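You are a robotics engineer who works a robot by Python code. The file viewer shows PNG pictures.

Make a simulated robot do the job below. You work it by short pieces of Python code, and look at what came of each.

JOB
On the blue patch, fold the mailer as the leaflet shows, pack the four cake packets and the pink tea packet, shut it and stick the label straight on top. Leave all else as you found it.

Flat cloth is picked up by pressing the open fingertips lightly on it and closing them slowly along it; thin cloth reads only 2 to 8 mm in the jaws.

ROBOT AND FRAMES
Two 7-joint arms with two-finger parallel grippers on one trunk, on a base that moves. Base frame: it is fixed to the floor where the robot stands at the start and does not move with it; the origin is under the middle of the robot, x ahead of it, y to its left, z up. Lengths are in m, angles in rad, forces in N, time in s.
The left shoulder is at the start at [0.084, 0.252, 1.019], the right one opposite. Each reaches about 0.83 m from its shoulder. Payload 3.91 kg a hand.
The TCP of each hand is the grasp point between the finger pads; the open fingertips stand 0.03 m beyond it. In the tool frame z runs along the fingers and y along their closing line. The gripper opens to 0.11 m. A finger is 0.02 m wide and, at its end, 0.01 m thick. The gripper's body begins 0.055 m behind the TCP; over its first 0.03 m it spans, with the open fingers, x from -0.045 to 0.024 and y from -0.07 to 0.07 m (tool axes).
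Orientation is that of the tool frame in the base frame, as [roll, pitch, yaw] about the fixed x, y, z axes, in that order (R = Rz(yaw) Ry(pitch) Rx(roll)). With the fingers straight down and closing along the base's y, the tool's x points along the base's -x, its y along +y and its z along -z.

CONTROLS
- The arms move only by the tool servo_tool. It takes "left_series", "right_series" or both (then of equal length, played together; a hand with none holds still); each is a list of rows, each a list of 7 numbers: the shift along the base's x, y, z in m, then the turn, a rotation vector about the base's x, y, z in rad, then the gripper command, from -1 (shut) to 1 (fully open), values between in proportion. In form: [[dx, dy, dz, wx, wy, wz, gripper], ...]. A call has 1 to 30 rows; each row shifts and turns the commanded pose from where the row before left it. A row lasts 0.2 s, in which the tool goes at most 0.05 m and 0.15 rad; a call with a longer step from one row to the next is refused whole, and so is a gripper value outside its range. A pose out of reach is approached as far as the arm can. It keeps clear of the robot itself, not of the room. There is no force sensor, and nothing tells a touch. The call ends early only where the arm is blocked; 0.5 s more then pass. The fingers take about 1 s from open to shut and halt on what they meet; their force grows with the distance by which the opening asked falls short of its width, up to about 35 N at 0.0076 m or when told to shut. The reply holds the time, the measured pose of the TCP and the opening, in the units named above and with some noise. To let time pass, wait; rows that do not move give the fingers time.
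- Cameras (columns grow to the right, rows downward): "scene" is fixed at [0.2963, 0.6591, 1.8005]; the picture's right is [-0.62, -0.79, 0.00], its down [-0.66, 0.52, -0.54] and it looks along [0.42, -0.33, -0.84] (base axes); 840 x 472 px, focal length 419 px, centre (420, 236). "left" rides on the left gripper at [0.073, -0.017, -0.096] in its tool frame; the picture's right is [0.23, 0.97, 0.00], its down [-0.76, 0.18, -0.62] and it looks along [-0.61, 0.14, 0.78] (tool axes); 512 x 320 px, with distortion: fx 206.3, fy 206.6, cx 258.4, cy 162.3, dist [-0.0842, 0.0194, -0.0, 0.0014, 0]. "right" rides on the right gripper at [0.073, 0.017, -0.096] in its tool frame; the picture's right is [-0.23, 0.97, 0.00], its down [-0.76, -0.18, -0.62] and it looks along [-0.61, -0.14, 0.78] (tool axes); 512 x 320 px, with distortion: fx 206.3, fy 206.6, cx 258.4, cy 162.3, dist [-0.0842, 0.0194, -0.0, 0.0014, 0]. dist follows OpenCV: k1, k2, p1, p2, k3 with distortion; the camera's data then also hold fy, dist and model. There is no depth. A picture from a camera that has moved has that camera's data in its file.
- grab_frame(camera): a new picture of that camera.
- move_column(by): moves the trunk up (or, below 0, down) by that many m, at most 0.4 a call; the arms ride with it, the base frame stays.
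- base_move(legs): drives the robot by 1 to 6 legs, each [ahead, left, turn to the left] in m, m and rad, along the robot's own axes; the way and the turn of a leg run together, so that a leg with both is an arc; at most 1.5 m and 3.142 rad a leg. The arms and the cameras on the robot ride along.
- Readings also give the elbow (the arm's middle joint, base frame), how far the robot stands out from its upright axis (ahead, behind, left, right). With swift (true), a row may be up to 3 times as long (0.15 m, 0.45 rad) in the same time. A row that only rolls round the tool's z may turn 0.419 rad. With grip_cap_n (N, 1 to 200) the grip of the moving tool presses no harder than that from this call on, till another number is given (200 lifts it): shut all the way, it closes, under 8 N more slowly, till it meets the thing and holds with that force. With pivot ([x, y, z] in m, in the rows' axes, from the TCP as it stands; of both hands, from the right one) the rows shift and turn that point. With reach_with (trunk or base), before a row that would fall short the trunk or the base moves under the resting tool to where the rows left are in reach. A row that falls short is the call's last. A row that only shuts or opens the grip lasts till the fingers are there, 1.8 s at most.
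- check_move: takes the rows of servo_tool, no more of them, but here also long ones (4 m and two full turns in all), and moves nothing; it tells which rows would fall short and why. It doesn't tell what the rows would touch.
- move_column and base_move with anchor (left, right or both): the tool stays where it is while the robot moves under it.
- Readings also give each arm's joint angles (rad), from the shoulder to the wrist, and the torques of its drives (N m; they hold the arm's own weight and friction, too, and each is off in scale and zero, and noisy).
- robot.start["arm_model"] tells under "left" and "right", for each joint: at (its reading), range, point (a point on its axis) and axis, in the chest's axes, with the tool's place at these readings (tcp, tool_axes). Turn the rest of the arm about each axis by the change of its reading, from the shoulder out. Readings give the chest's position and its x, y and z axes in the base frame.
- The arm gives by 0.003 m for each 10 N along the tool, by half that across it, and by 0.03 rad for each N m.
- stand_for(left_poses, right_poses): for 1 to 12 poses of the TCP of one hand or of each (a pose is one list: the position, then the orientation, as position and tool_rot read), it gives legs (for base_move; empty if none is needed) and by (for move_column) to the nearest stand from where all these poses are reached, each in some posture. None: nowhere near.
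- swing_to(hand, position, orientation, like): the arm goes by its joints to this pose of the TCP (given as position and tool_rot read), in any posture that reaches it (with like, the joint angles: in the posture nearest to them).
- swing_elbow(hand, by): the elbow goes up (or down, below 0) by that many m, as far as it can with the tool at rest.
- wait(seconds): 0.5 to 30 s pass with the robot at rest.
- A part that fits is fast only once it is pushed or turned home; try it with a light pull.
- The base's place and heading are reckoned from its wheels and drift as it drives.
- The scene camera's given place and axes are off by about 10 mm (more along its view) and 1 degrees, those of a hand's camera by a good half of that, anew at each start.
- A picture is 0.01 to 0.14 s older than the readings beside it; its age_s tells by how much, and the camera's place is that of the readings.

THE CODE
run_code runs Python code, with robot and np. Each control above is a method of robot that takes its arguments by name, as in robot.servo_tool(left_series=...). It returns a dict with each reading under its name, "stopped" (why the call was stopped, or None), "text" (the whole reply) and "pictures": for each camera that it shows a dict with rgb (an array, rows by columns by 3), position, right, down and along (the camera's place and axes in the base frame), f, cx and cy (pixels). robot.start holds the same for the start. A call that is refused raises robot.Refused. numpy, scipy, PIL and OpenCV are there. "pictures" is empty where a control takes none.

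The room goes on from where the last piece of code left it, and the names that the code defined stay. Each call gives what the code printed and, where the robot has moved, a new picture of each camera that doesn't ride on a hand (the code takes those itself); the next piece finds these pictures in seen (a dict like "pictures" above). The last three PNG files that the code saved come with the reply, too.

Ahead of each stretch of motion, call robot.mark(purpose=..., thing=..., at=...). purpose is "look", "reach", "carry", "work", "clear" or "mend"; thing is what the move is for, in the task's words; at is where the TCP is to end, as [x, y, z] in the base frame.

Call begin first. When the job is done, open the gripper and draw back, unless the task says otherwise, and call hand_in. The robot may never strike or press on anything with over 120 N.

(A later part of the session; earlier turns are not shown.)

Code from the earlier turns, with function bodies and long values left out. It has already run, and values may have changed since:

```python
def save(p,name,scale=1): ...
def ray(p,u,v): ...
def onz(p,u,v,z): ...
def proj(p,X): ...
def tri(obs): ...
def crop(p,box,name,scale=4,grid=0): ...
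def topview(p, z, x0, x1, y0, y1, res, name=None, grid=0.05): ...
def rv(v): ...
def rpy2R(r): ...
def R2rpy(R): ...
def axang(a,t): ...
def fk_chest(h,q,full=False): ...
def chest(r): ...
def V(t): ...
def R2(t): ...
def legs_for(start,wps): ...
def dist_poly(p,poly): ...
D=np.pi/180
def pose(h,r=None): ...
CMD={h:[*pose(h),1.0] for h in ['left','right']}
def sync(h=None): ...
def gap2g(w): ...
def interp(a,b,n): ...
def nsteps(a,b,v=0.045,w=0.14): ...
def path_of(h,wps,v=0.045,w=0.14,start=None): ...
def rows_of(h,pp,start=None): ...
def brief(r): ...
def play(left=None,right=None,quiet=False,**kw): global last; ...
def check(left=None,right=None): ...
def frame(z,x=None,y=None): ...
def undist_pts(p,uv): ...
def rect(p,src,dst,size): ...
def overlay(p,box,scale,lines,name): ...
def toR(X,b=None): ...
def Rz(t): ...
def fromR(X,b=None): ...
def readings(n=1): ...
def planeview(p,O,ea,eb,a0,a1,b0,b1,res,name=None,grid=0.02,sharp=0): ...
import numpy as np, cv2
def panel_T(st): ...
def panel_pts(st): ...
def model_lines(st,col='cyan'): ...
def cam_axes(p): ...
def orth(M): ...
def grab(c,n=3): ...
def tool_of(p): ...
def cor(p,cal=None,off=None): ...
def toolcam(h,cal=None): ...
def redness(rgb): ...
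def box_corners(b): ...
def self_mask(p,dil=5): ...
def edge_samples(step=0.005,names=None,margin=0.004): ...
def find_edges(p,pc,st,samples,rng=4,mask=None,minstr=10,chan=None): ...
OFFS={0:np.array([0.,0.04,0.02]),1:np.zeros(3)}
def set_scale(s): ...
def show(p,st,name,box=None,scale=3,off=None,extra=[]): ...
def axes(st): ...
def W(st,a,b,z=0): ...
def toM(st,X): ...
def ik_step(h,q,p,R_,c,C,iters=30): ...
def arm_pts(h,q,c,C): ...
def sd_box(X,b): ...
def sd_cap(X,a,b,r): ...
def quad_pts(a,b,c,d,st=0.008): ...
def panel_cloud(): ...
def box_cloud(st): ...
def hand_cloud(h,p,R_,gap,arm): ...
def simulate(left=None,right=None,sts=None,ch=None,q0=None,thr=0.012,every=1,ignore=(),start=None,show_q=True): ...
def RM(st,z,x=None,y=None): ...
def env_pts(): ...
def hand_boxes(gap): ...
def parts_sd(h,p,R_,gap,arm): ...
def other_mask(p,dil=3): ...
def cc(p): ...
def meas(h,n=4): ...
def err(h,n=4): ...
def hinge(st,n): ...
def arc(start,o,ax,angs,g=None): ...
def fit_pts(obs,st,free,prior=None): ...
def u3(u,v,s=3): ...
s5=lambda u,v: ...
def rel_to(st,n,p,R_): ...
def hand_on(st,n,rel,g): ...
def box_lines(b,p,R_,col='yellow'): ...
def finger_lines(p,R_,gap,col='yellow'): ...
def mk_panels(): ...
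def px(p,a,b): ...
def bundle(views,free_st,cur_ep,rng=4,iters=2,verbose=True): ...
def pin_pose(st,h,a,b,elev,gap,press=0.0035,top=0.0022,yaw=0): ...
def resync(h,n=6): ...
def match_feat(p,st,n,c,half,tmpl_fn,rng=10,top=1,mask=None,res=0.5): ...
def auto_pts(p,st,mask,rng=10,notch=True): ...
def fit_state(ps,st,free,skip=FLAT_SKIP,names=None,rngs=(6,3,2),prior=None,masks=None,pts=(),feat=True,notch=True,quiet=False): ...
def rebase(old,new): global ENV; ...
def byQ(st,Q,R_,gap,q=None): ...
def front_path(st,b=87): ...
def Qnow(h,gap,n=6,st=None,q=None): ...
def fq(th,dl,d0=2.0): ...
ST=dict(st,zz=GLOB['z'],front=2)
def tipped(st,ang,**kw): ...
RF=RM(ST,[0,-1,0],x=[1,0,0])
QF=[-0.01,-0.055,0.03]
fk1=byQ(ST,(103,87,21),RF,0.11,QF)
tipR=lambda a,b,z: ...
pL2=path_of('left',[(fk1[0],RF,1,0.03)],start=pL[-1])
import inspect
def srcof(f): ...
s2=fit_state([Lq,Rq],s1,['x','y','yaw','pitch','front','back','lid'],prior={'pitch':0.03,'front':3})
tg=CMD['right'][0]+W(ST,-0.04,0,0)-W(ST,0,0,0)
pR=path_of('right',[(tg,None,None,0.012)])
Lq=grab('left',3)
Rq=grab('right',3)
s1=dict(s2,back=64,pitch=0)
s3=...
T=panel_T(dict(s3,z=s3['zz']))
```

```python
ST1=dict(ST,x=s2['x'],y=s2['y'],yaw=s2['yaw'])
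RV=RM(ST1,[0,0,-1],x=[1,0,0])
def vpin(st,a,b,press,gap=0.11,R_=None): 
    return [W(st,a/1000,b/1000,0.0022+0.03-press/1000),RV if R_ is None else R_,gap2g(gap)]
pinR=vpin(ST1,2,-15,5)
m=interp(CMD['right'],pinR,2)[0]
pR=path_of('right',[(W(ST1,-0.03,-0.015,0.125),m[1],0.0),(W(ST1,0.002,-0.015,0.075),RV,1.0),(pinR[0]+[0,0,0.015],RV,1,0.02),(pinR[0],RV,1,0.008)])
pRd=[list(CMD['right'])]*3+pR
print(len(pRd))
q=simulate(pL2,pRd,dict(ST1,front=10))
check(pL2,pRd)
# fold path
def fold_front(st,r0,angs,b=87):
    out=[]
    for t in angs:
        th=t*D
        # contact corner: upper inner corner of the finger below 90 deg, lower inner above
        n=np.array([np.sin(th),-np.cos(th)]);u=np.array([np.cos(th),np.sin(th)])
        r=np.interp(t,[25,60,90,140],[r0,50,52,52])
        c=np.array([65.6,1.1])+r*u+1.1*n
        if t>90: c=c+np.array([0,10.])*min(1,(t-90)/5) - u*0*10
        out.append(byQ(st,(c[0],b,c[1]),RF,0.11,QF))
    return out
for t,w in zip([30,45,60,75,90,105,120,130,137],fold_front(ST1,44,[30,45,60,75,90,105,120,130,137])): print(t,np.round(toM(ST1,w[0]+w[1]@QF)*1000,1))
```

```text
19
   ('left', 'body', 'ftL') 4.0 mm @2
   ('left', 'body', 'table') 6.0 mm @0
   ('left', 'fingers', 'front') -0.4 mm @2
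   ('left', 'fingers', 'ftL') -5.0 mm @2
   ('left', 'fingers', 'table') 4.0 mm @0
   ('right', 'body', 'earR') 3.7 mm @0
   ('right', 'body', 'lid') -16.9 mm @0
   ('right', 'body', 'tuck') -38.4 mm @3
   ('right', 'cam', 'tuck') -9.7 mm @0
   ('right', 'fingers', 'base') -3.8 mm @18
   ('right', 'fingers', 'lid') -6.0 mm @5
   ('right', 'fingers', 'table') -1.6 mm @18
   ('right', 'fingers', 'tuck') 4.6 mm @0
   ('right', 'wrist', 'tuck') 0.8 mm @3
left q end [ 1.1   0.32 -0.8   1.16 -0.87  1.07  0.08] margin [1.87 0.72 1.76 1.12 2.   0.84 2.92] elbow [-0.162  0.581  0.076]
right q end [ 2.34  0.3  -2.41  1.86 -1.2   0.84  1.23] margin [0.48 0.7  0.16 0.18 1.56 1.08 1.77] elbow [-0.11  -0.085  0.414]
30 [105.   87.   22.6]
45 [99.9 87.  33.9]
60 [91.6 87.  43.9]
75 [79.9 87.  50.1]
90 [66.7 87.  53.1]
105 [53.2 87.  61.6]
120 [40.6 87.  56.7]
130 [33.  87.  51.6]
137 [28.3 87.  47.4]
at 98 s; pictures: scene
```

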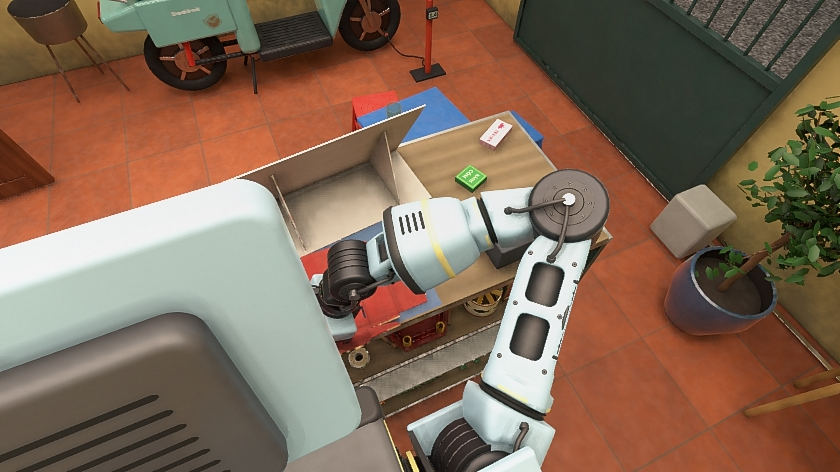

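```python
robot.mark(purpose='reach',thing='mailer front wall',at=[float(v) for v in fk1[0]])
play(pL2,pRd)
Sq=grab('scene',3); Lq=grab('left',3); Rq=grab('right',3)
s1=dict(ST1,front=28,back=84,lid=0,pitch=0)
show(Rq,s1,'r.png',scale=2); show(Lq,s1,'l.png',scale=2)
print(err('right',6),Qnow('left',0.11,st=ST1,q=QF))
```

```text
t=101.6 stopped=None
 left p=[0.8522 0.7554 1.0138] err(mm)=[ 0.6  0.7 -6.4] rot_err=[0.005 0.001 0.002] gap=0.1102 q=[ 1.1   0.32 -0.81  1.16 -0.86  1.07  0.08] tq=[15.  -1.   8.7  7.1  2.7 -0.   0. ]
 right p=[0.7076 0.6573 0.9783] err(mm)=[ 0.8 -0.3  6.9] rot_err=[-0.003 -0.009  0.003] gap=0.1101 q=[ 2.25  0.41 -2.23  1.88 -1.34  1.01  1.3 ] tq=[12.2 -2.9  2.4 -2.6 -0.3 -0.4 -0.1]
 left joints allow a turn about the tool's z of: [3.142, -3.84] | right joints allow a turn about the tool's z of: [1.745, -4.189]
(array([1.0667, 0.1688, 6.6657]), array([-0.0036, -0.0092,  0.0062])) [107.7  86.8  16.3]
at 102 s; pictures: scene, r.png, l.png
```

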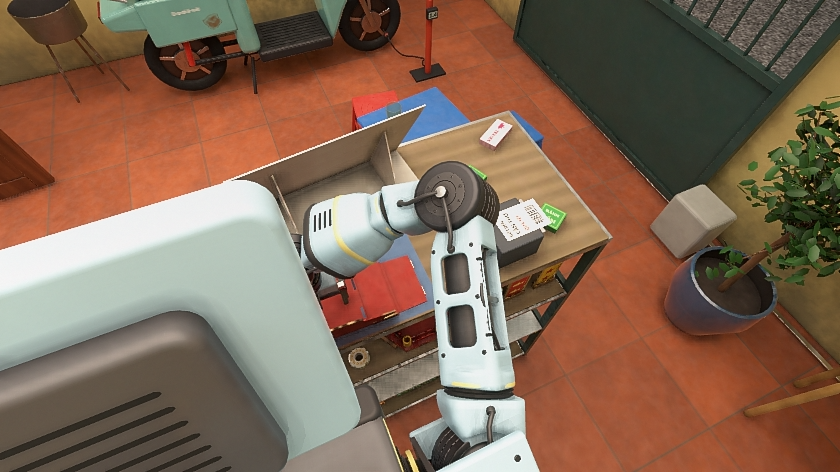

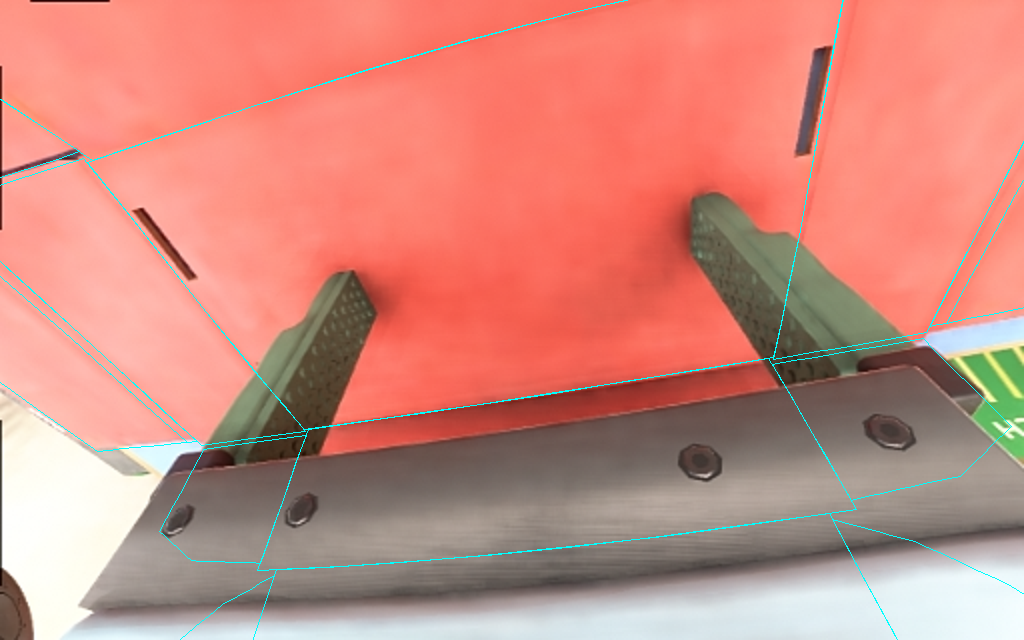

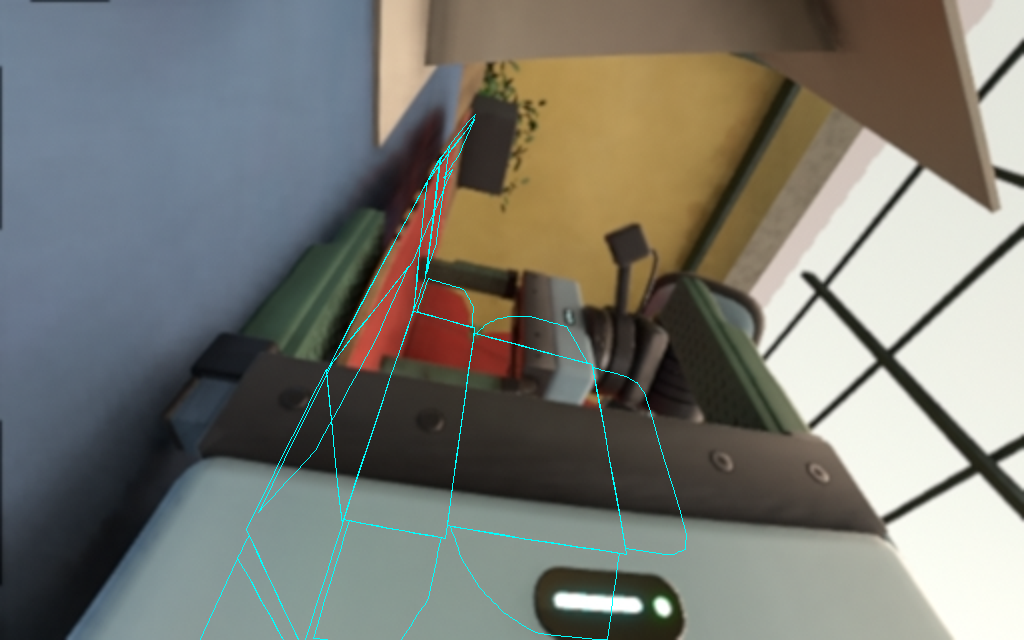

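```python
s4=fit_state([Rq],dict(s1,front=20),['x','y','yaw'],names=['base','outL','outR','inL','inR','spL','spR'])
print(np.round(toM(ST1,[s4['x'],s4['y'],s4['zz']])*1000,1),(s4['yaw']-ST1['yaw'])/D)
show(Rq,s4,'r.png',scale=2)
angs=[30,38,46,54,62,70,78,86,94,102,110,118,126,133,140]
pF=fold_front(ST1,44,angs)
sts=[dict(ST1,front=t,back=84) for t in angs]
q=simulate(pF,None,sts)
check(pF,None)
```

```text
fit [(22, 0.64)] pts [ 0.9 -1.6 -0.8 -0.2] 
   x=0.7074±0.0003, y=0.6720±0.0003, yaw=-0.2729±0.0025
  centre in F0 [ -6.5 141.9   0. ] yaw -1.63
[-1.1 -0.9  0. ] -0.9886428643014934
   ('left', 'body', 'ftL') 5.4 mm @0
   ('left', 'body', 'table') 7.6 mm @0
   ('left', 'fingers', 'front') 1.1 mm @3
   ('left', 'fingers', 'ftL') -2.1 mm @14
   ('left', 'fingers', 'table') 5.6 mm @0
   ('right', 'fingers', 'base') -3.8 mm @0
   ('right', 'fingers', 'front') 5.7 mm @14
   ('right', 'fingers', 'table') -1.6 mm @0
   ('right', 'fore', 'tuck') 11.5 mm @0
left q end [ 0.98  0.51 -0.84  1.63 -0.91  0.85  0.26] margin [1.86 0.73 1.73 0.88 1.95 0.95 2.73] elbow [-0.203  0.641  0.06 ]
at 102 s; pictures: scene, r.png
```

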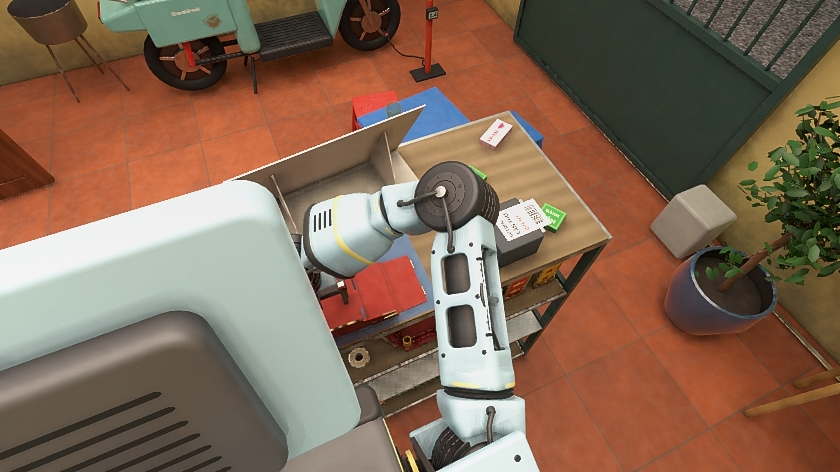

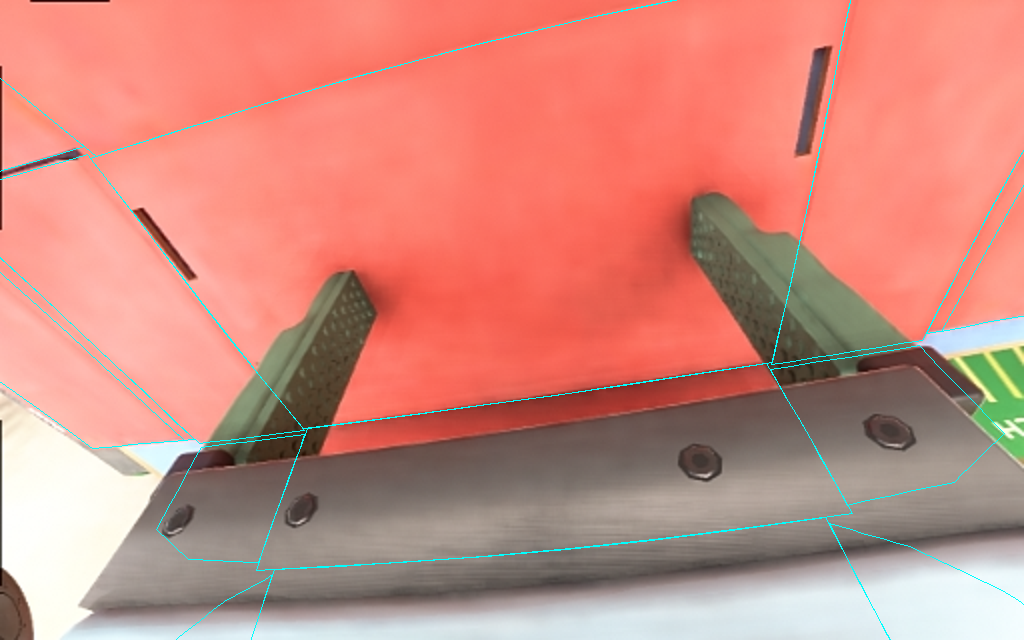

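```python
robot.mark(purpose='work',thing='mailer front wall',at=[float(v) for v in pF[-1][0]])
play(pF,None)
Sq=grab('scene',3); Lq=grab('left',3); Rq=grab('right',3)
s1=dict(ST1,front=135,back=84,lid=0,pitch=0)
show(Rq,s1,'r.png',scale=2); show(Lq,s1,'l.png',scale=2)
print(err('right',6),Qnow('left',0.11,st=ST1,q=QF))
```

```text
t=105.1 stopped=None
 left p=[0.7767 0.7794 1.0493] err(mm)=[3.1 2.8 4.7] rot_err=[-0.014 -0.007  0.004] gap=0.1084 q=[ 0.98  0.51 -0.82  1.63 -0.9   0.86  0.25] tq=[ 7.3  1.8  2.4  3.8 -0.3  0.8  0.2]
 right p=[0.7066 0.6586 0.9769] err(mm)=[-0.2  1.   5.5] rot_err=[ 0.005 -0.003 -0.   ] gap=0.1097 q=[ 2.24  0.42 -2.23  1.88 -1.34  1.    1.29] tq=[14.1 -1.8  2.8 -3.1 -0.4 -0.2 -0. ]
 left joints allow a turn about the tool's z of: [3.316, -4.014]
(array([-0.0232,  1.9664,  4.2581]), array([ 0.0044, -0.003 ,  0.0028])) [30.  90.4 50.6]
at 105 s; pictures: scene, r.png, l.png
```

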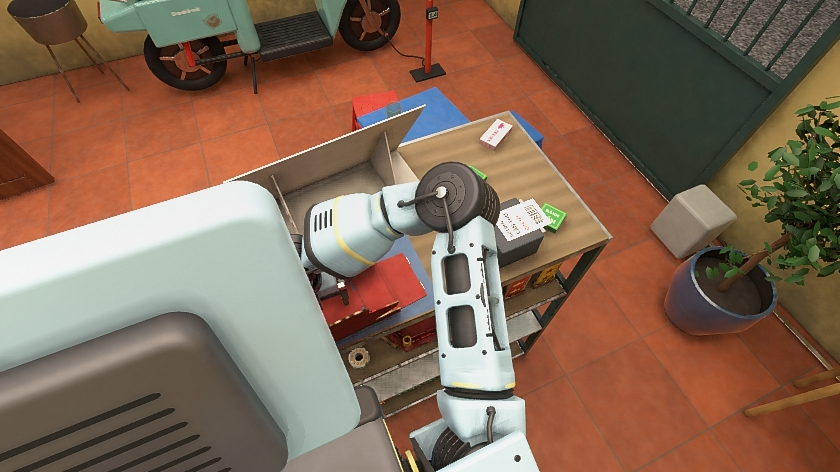

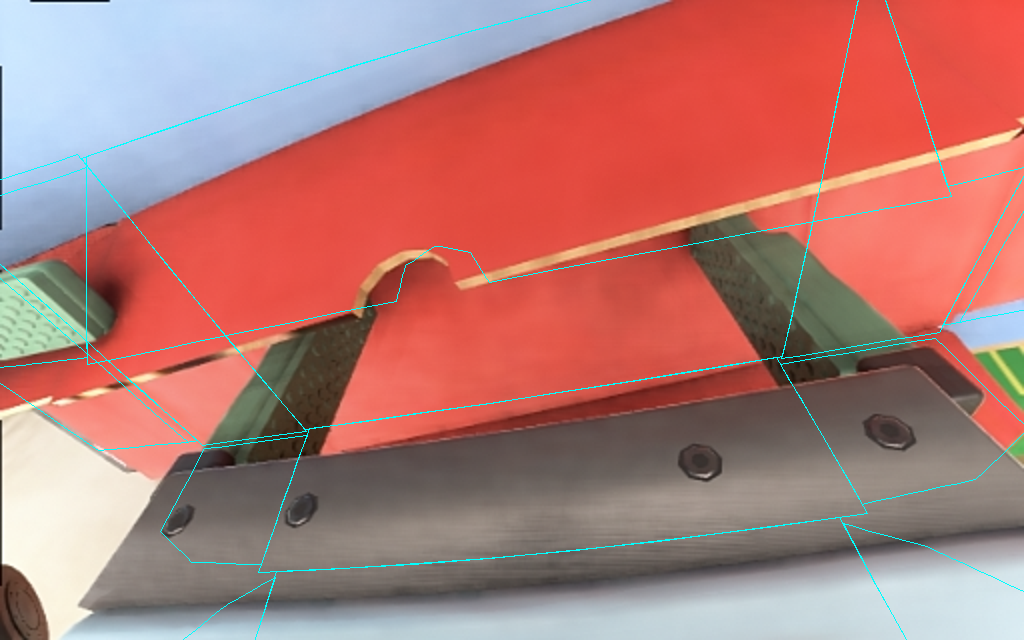

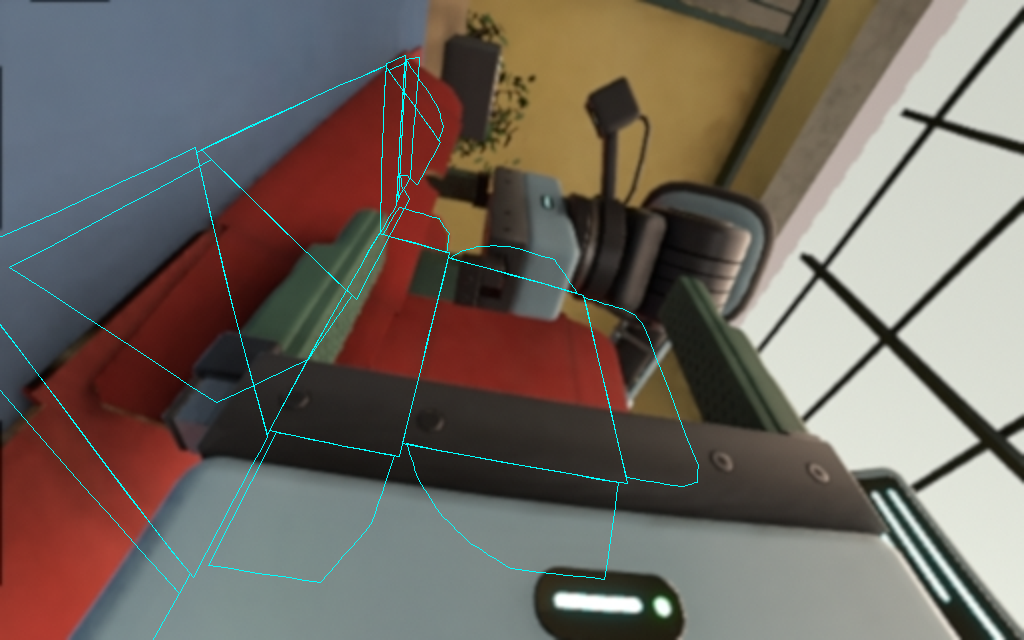

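```python
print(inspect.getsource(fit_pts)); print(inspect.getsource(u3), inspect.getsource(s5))
crop(Rq,(0,0,512,260),'r.png',3,grid=20); crop(Sq,(300,220,460,350),'s.png',7,grid=10); crop(Lq,(0,0,330,300),'l.png',4,grid=20)
```

```text
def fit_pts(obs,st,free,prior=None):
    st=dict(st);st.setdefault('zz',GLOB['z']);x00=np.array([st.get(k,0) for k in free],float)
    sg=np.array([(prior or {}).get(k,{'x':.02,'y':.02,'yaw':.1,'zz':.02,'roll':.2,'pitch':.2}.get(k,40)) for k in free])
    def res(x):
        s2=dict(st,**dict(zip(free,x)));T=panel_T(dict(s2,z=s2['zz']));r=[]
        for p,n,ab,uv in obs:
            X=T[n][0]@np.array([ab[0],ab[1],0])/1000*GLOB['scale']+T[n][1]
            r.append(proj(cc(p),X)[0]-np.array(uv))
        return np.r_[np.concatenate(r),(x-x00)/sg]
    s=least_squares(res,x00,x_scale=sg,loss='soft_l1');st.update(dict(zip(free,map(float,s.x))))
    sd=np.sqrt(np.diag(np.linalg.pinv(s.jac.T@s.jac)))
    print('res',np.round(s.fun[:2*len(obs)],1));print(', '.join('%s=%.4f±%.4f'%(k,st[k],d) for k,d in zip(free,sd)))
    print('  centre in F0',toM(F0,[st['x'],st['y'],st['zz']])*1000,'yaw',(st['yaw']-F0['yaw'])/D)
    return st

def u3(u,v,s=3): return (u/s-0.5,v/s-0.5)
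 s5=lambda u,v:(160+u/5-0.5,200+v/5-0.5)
at 105 s; pictures: r.png, s.png, l.png
```

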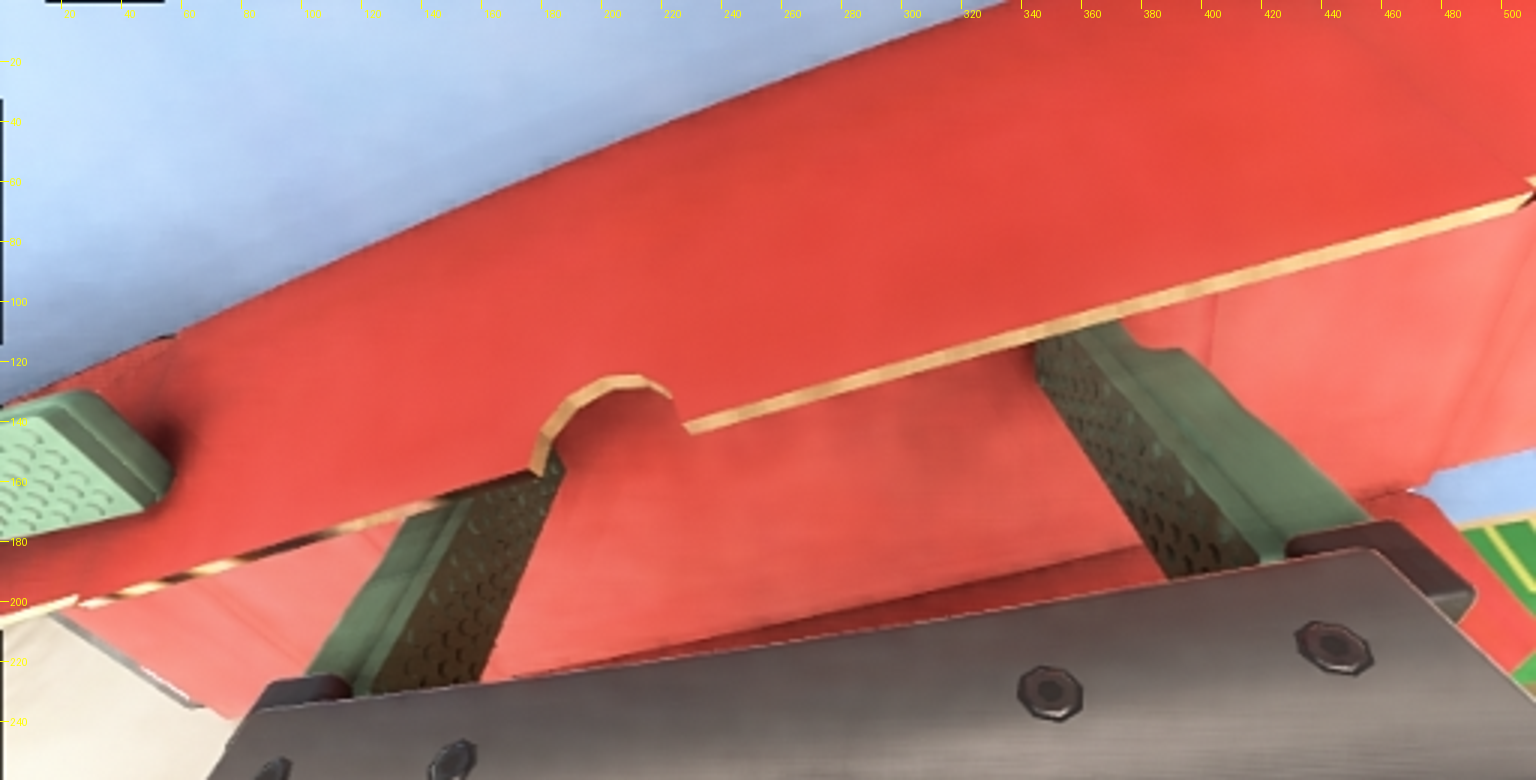

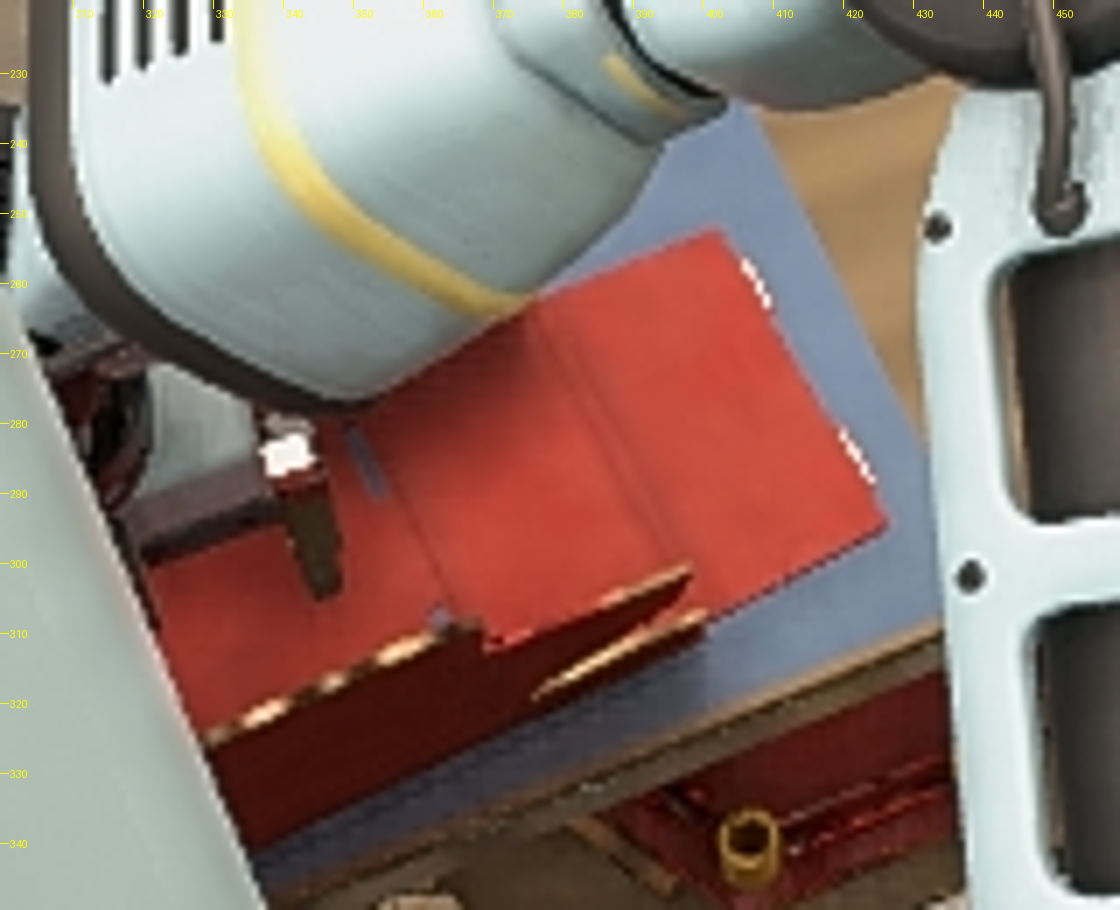

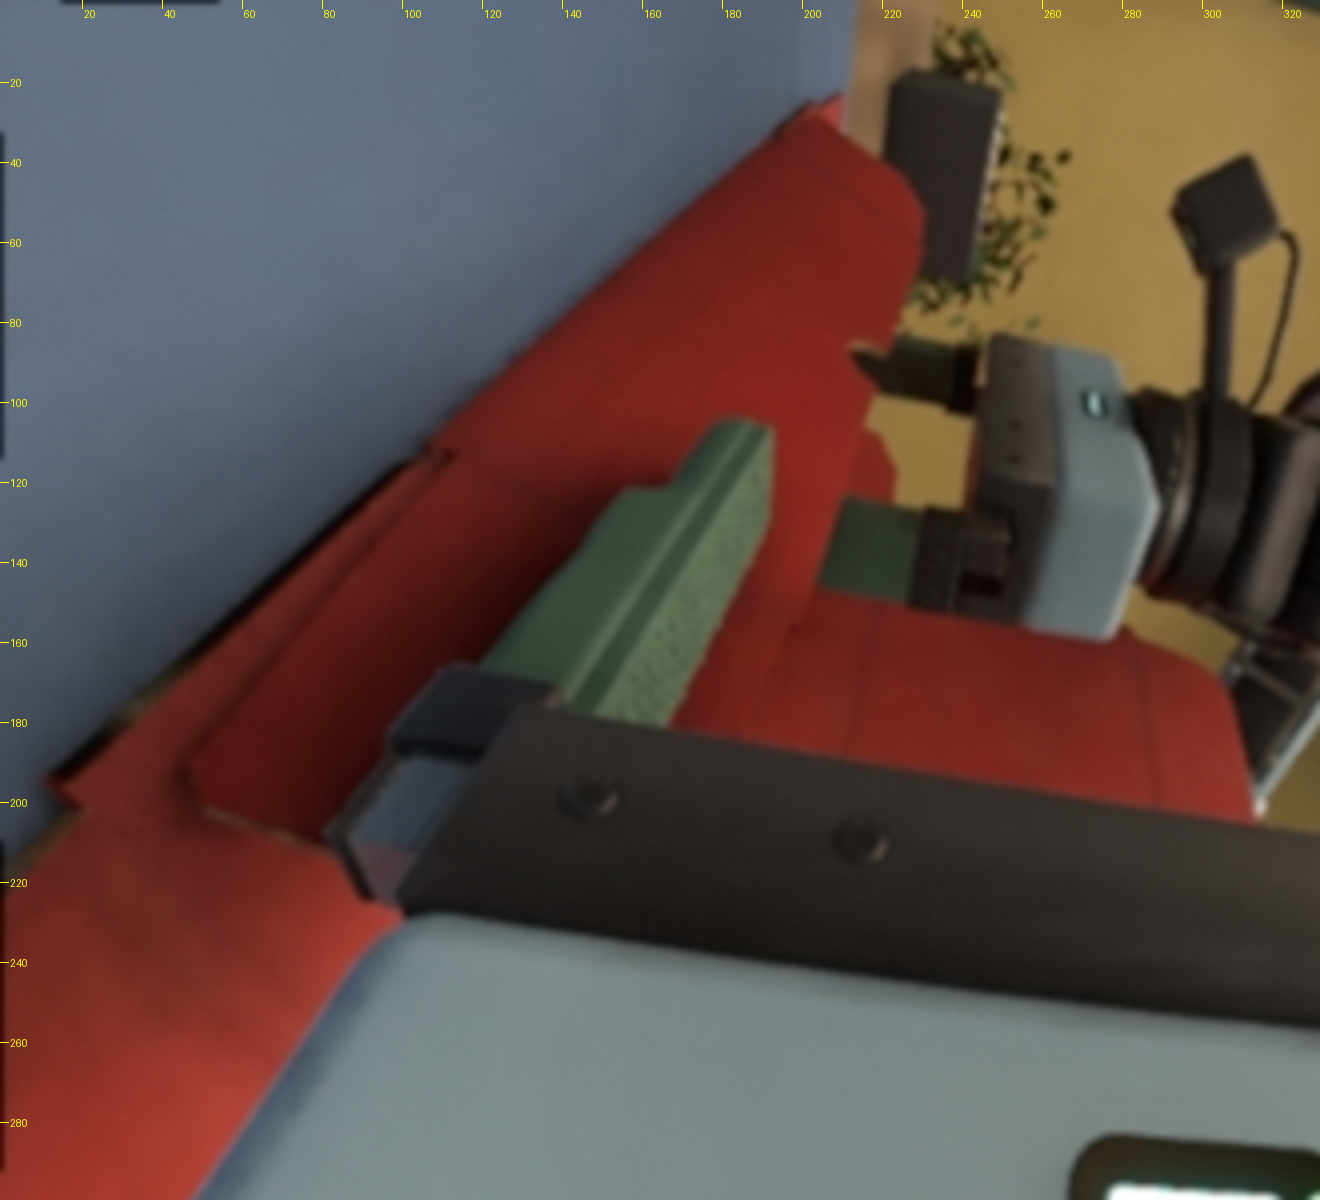

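```python
def uvc(x0,y0,s): return lambda u,v:(x0+u/s-0.5,y0+v/s-0.5)
ur=uvc(0,0,3);ul=uvc(0,0,4);us=uvc(300,220,7)
obs=[(Rq,'front',(130.3,11),ur(538,473)),(Rq,'front',(130.3,-11),ur(688,429)),(Rq,'front',(130.3,107.2),ur(82,604)),(Rq,'front',(130.3,-107.2),ur(1525,203)),
(Rq,'front',(68.5,107.2),ur(176,336)),(Rq,'inL',(-61.3,242),ur(226,718)),
(Lq,'front',(68.5,107.2),ul(452,455)),(Lq,'outL',(68,174),ul(48,783)),(Lq,'inR',(61.3,-242),ul(838,95)),
(Sq,'inR',(61.3,-242),us(720,231)),(Sq,'inR',(-61.3,-242),us(887,520))]
s5_=fit_pts(obs,dict(ST1,front=120,back=84,yaw=ST1['yaw']+0.1),['x','y','yaw','front'])
print(np.round(toM(ST1,[s5_['x'],s5_['y'],s5_['zz']])*1000,1),(s5_['yaw']-ST1['yaw'])/D)
show(Rq,s5_,'r.png',scale=2); show(Lq,s5_,'l.png',scale=2);show(Sq,s5_,'s.png',off=OFFS[0],box=(280,200,480,360),scale=5)
```

```text
res [-0.2  1.6 -0.   2.1  0.1  2.1  7.4  0.3  1.8  0.4 -0.7  0.7 -7.4 -2.  -7.1 -0.4  0.3 -1.  -1.8 -1.  -0.8 -0.5]
x=0.6989±0.0006, y=0.6752±0.0003, yaw=-0.1675±0.0020, front=116.7612±0.6616
  centre in F0 [-15.5282 142.9326   0.    ] yaw 4.401516308121098
[-10.1   0.    0. ] 5.0447161846692525
at 105 s; pictures: r.png, l.png, s.png
```

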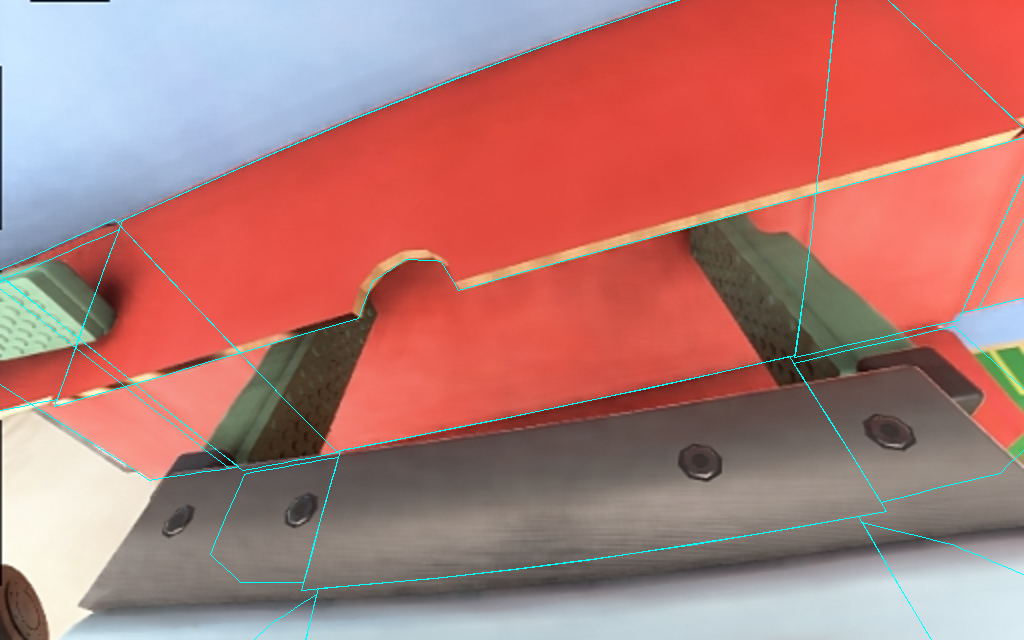

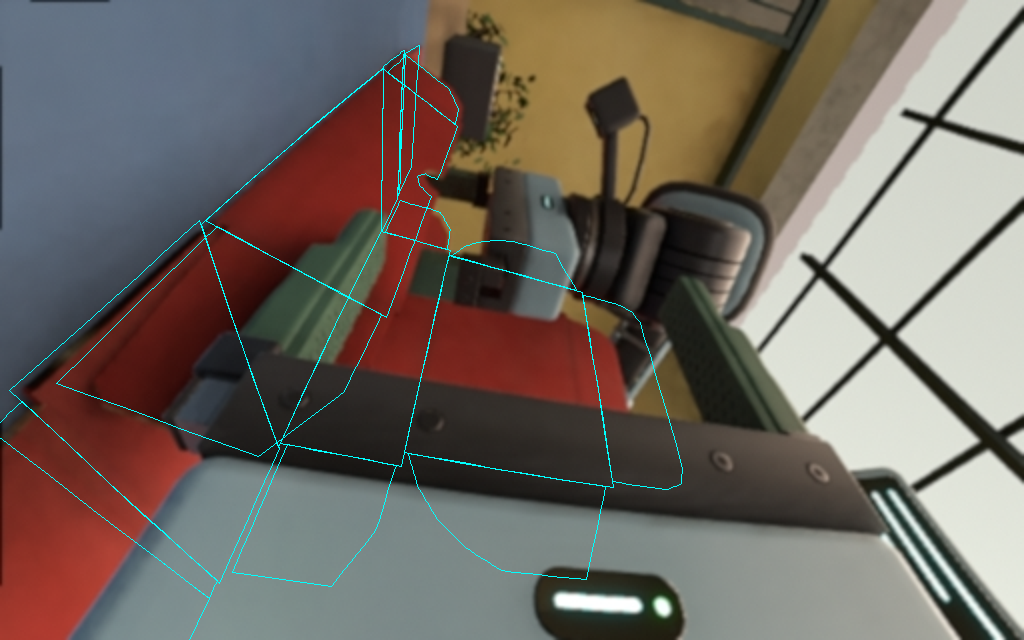

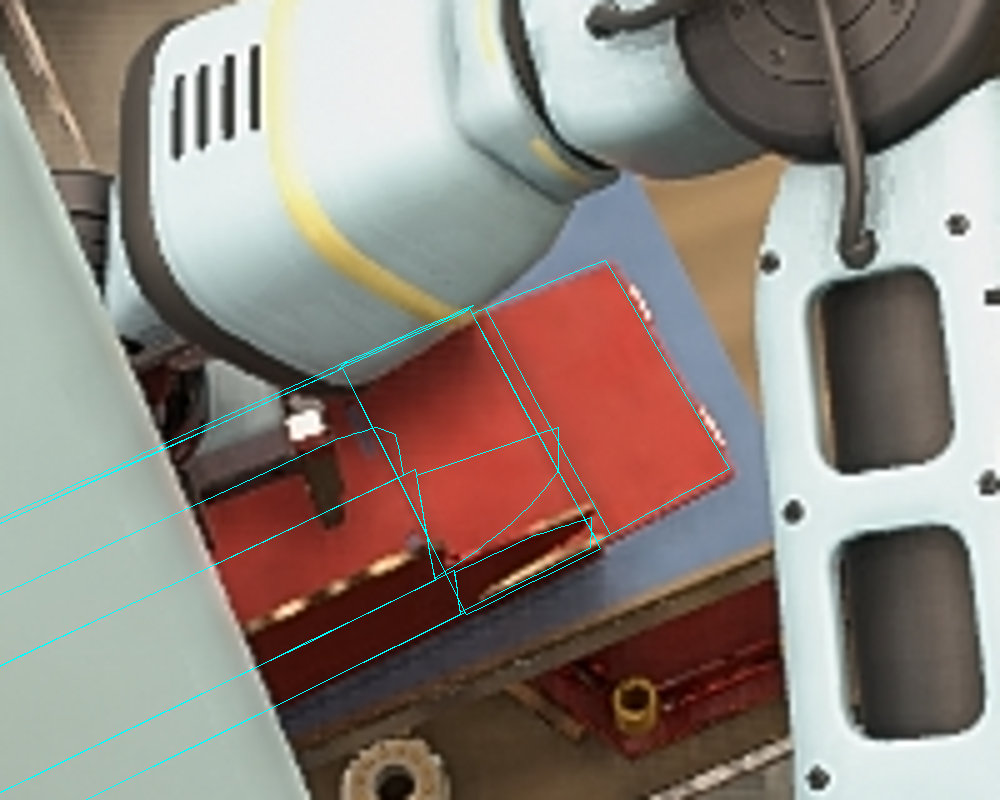

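```python
s6=fit_state([Lq,Rq],dict(s5_,back=75),['x','y','yaw','front','back','lid'],skip=set(),names=['front','ftR','lid','tuck','earR','btR','inR','inL'],feat=False,pts=[o for o in obs if o[0] is Rq][:3],prior={'lid':2})
show(Lq,s6,'l.png',scale=2);show(Sq,s6,'s.png',off=OFFS[0],box=(280,200,480,360),scale=5)
pr,Rr=meas('right',8)
for q_ in [(0.01,0.055,0.03),(-0.01,0.055,0.03),(0.01,-0.055,0.03),(-0.01,-0.055,0.03)]: print(np.round(toM(s6,pr+Rr@q_)*1000,1))
print(Qnow('left',0.11,st=s6,q=QF))
```

```text
fit [(54, 0.65), (29, 2.65)] pts [-0.  -0.5  0.1  0.1 -0.1 -0.2] 
   x=0.7008±0.0006, y=0.6750±0.0003, yaw=-0.1724±0.0033, front=118.3±0.8, back=74.2±1.3, lid=-0.4±1.7
  centre in F0 [-13.6 143.2   0. ] yaw 4.12
[ 14.2 -69.6   1.2]
[ -5.7 -68.    1.2]
[23.  40.   1.8]
[ 3.1 41.7  1.7]
[45.6 86.7 50.6]
at 105 s; pictures: l.png, s.png
```

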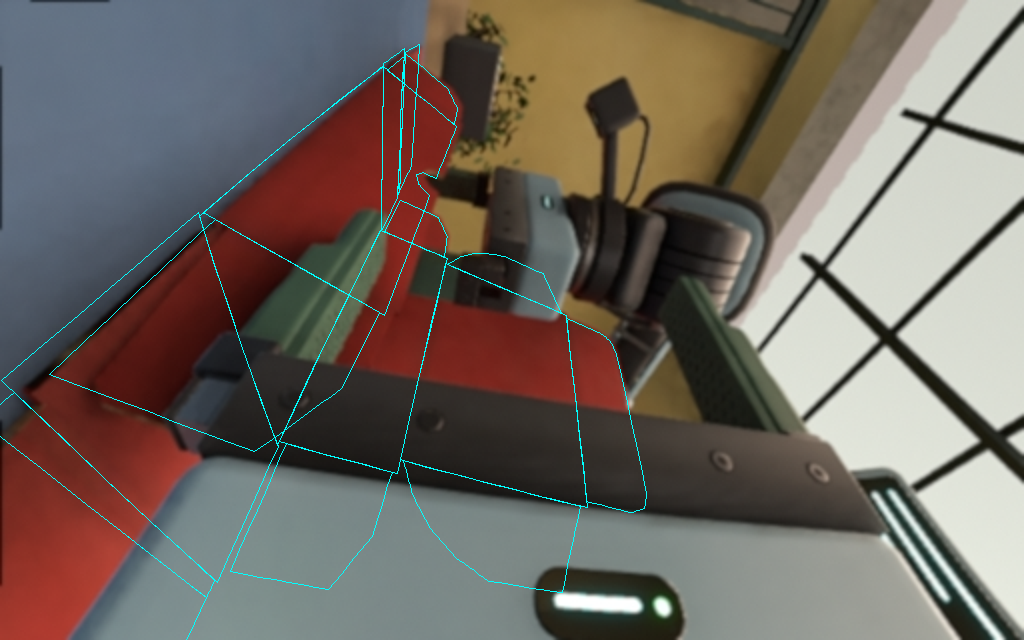

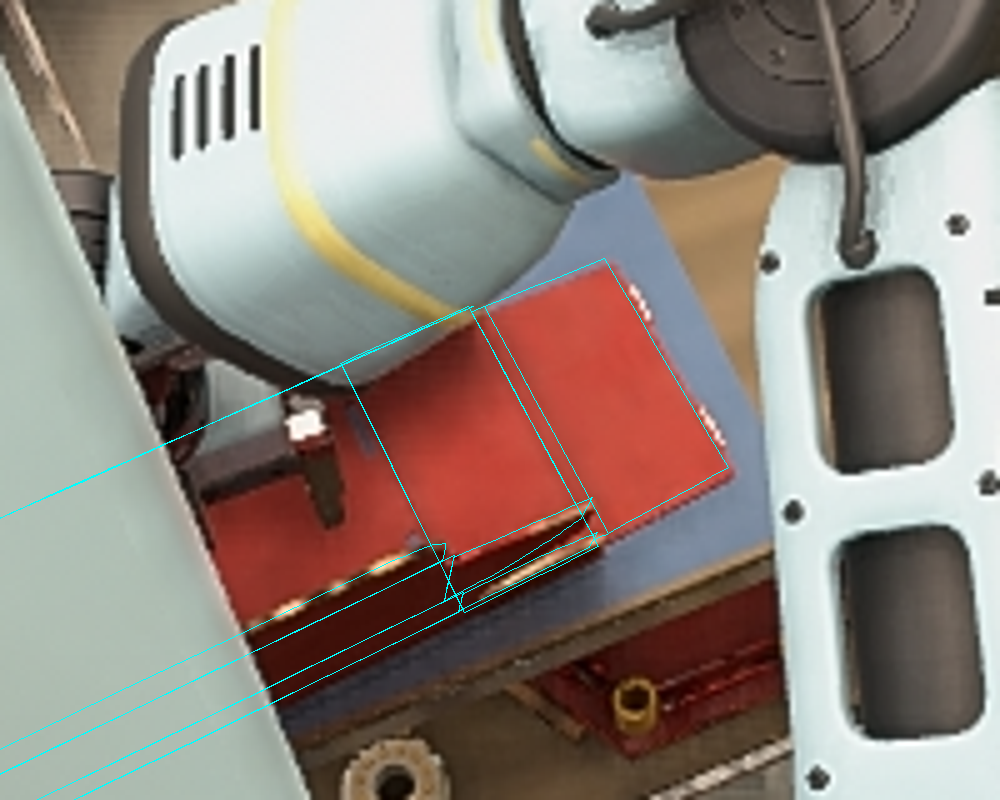

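```python
ST2=dict(s6,x=(s6['x']+s5_['x'])/2,y=(s6['y']+s5_['y'])/2,yaw=(s6['yaw']+s5_['yaw'])/2,lid=0,front=118)
c0=CMD['right'];piv=c0[0]+c0[1]@np.array([-0.01,0,0.03]);axb=c0[1][:,1]
sgn=1 if (rv(axb*0.1)@c0[1][:,2])@c0[1][:,0]>0 else -1
tl=arc([c0[0],c0[1],c0[2]],piv,axb*sgn,[4,8,12])
for i,w in enumerate(tl): w[0]=w[0]-np.array([0,0,0.001*(i+1)])
print(np.round(tl[-1][1][:,2],2))
angs=[124,131,138,144]
pF=[list(CMD['left'])]*3+fold_front(ST2,44,angs)
for w in pF[2:]: print(np.round(toM(ST2,w[0]+w[1]@QF)*1000,1))
q=simulate(pF,tl,[dict(ST2,front=t) for t in [118]*3+[120,127,133,139]])
check(pF,tl+[tl[-1]]*4)
```

```text
[ 0.2  -0.05 -0.98]
[43.  83.5 45.4]
[37.4 87.  54.8]
[32.3 87.  51.1]
[27.7 87.  46.7]
[24.2 87.  42.6]
   ('left', 'body', 'ftL') 1.6 mm @0
   ('left', 'fingers', 'front') -1.6 mm @0
   ('left', 'fingers', 'ftL') -3.6 mm @6
   ('right', 'fingers', 'base') -4.5 mm @2
   ('right', 'fingers', 'front') 2.2 mm @6
   ('right', 'fingers', 'table') -1.6 mm @2
left q end [ 0.94  0.55 -0.84  1.71 -0.92  0.82  0.27] margin [1.98 0.91 1.72 0.81 1.95 1.16 2.71] elbow [-0.215  0.652  0.057]
right q end [ 2.31  0.38 -2.32  2.04 -1.65  0.89  1.61] margin [0.66 0.79 0.24 0.48 1.21 1.05 1.39] elbow [-0.112 -0.109  0.399]
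at 105 s; pictures: scene
```

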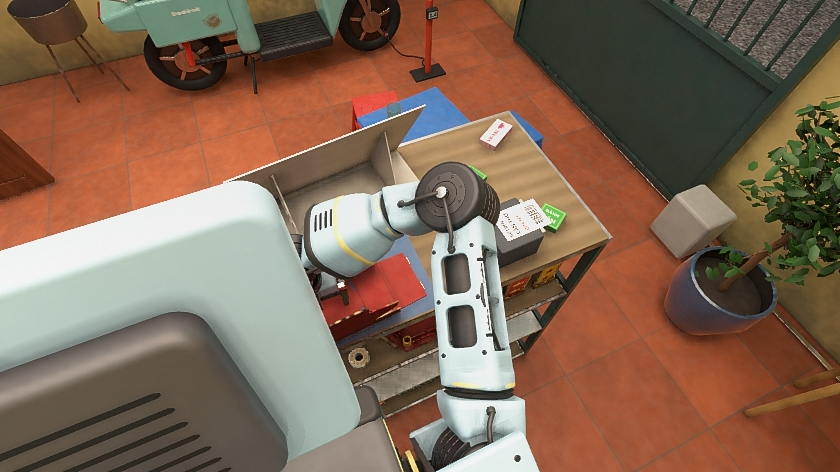

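```python
pF=[list(CMD['left'])]*3+[byQ(ST2,(65.6+42.5*np.cos(t*D),b,1.1+42.5*np.sin(t*D)+10),RF,0.11,QF) for t,b in [(128,85),(133,86),(138,87),(142,87)]]
robot.mark(purpose='work',thing='mailer front wall',at=[float(v) for v in pF[-1][0]])
play(pF,tl)
Sq=grab('scene',3); Lq=grab('left',3); Rq=grab('right',3)
s1=dict(ST2,front=139)
show(Rq,s1,'r.png',scale=3,box=(0,0,512,260)); show(Lq,s1,'l.png',scale=2)
print(err('right',6),Qnow('left',0.11,st=ST2,q=QF))
```

```text
t=106.8 stopped=None
 left p=[0.7654 0.782  1.0405] err(mm)=[1.9 0.2 4. ] rot_err=[-0.019 -0.014  0.005] gap=0.1092 q=[ 0.94  0.52 -0.82  1.66 -0.9   0.84  0.23] tq=[6.8 3.1 2.7 5.2 0.2 1.  0.4]
 right p=[0.7002 0.6594 0.9782] err(mm)=[-0.4  0.1  8.4] rot_err=[0.001 0.001 0.006] gap=0.1100 q=[ 2.25  0.44 -2.23  2.04 -1.68  0.99  1.59] tq=[10.9 -2.4  1.1 -3.6 -0.7 -0.1 -0.2]
 left joints allow a turn about the tool's z of: [3.316, -4.189] | right joints allow a turn about the tool's z of: [1.396, -4.538]
(array([-1.3182,  1.2404,  6.9324]), array([-0.0001,  0.002 ,  0.0041])) [35.4 87.1 42.6]
at 107 s; pictures: scene, r.png, l.png
```

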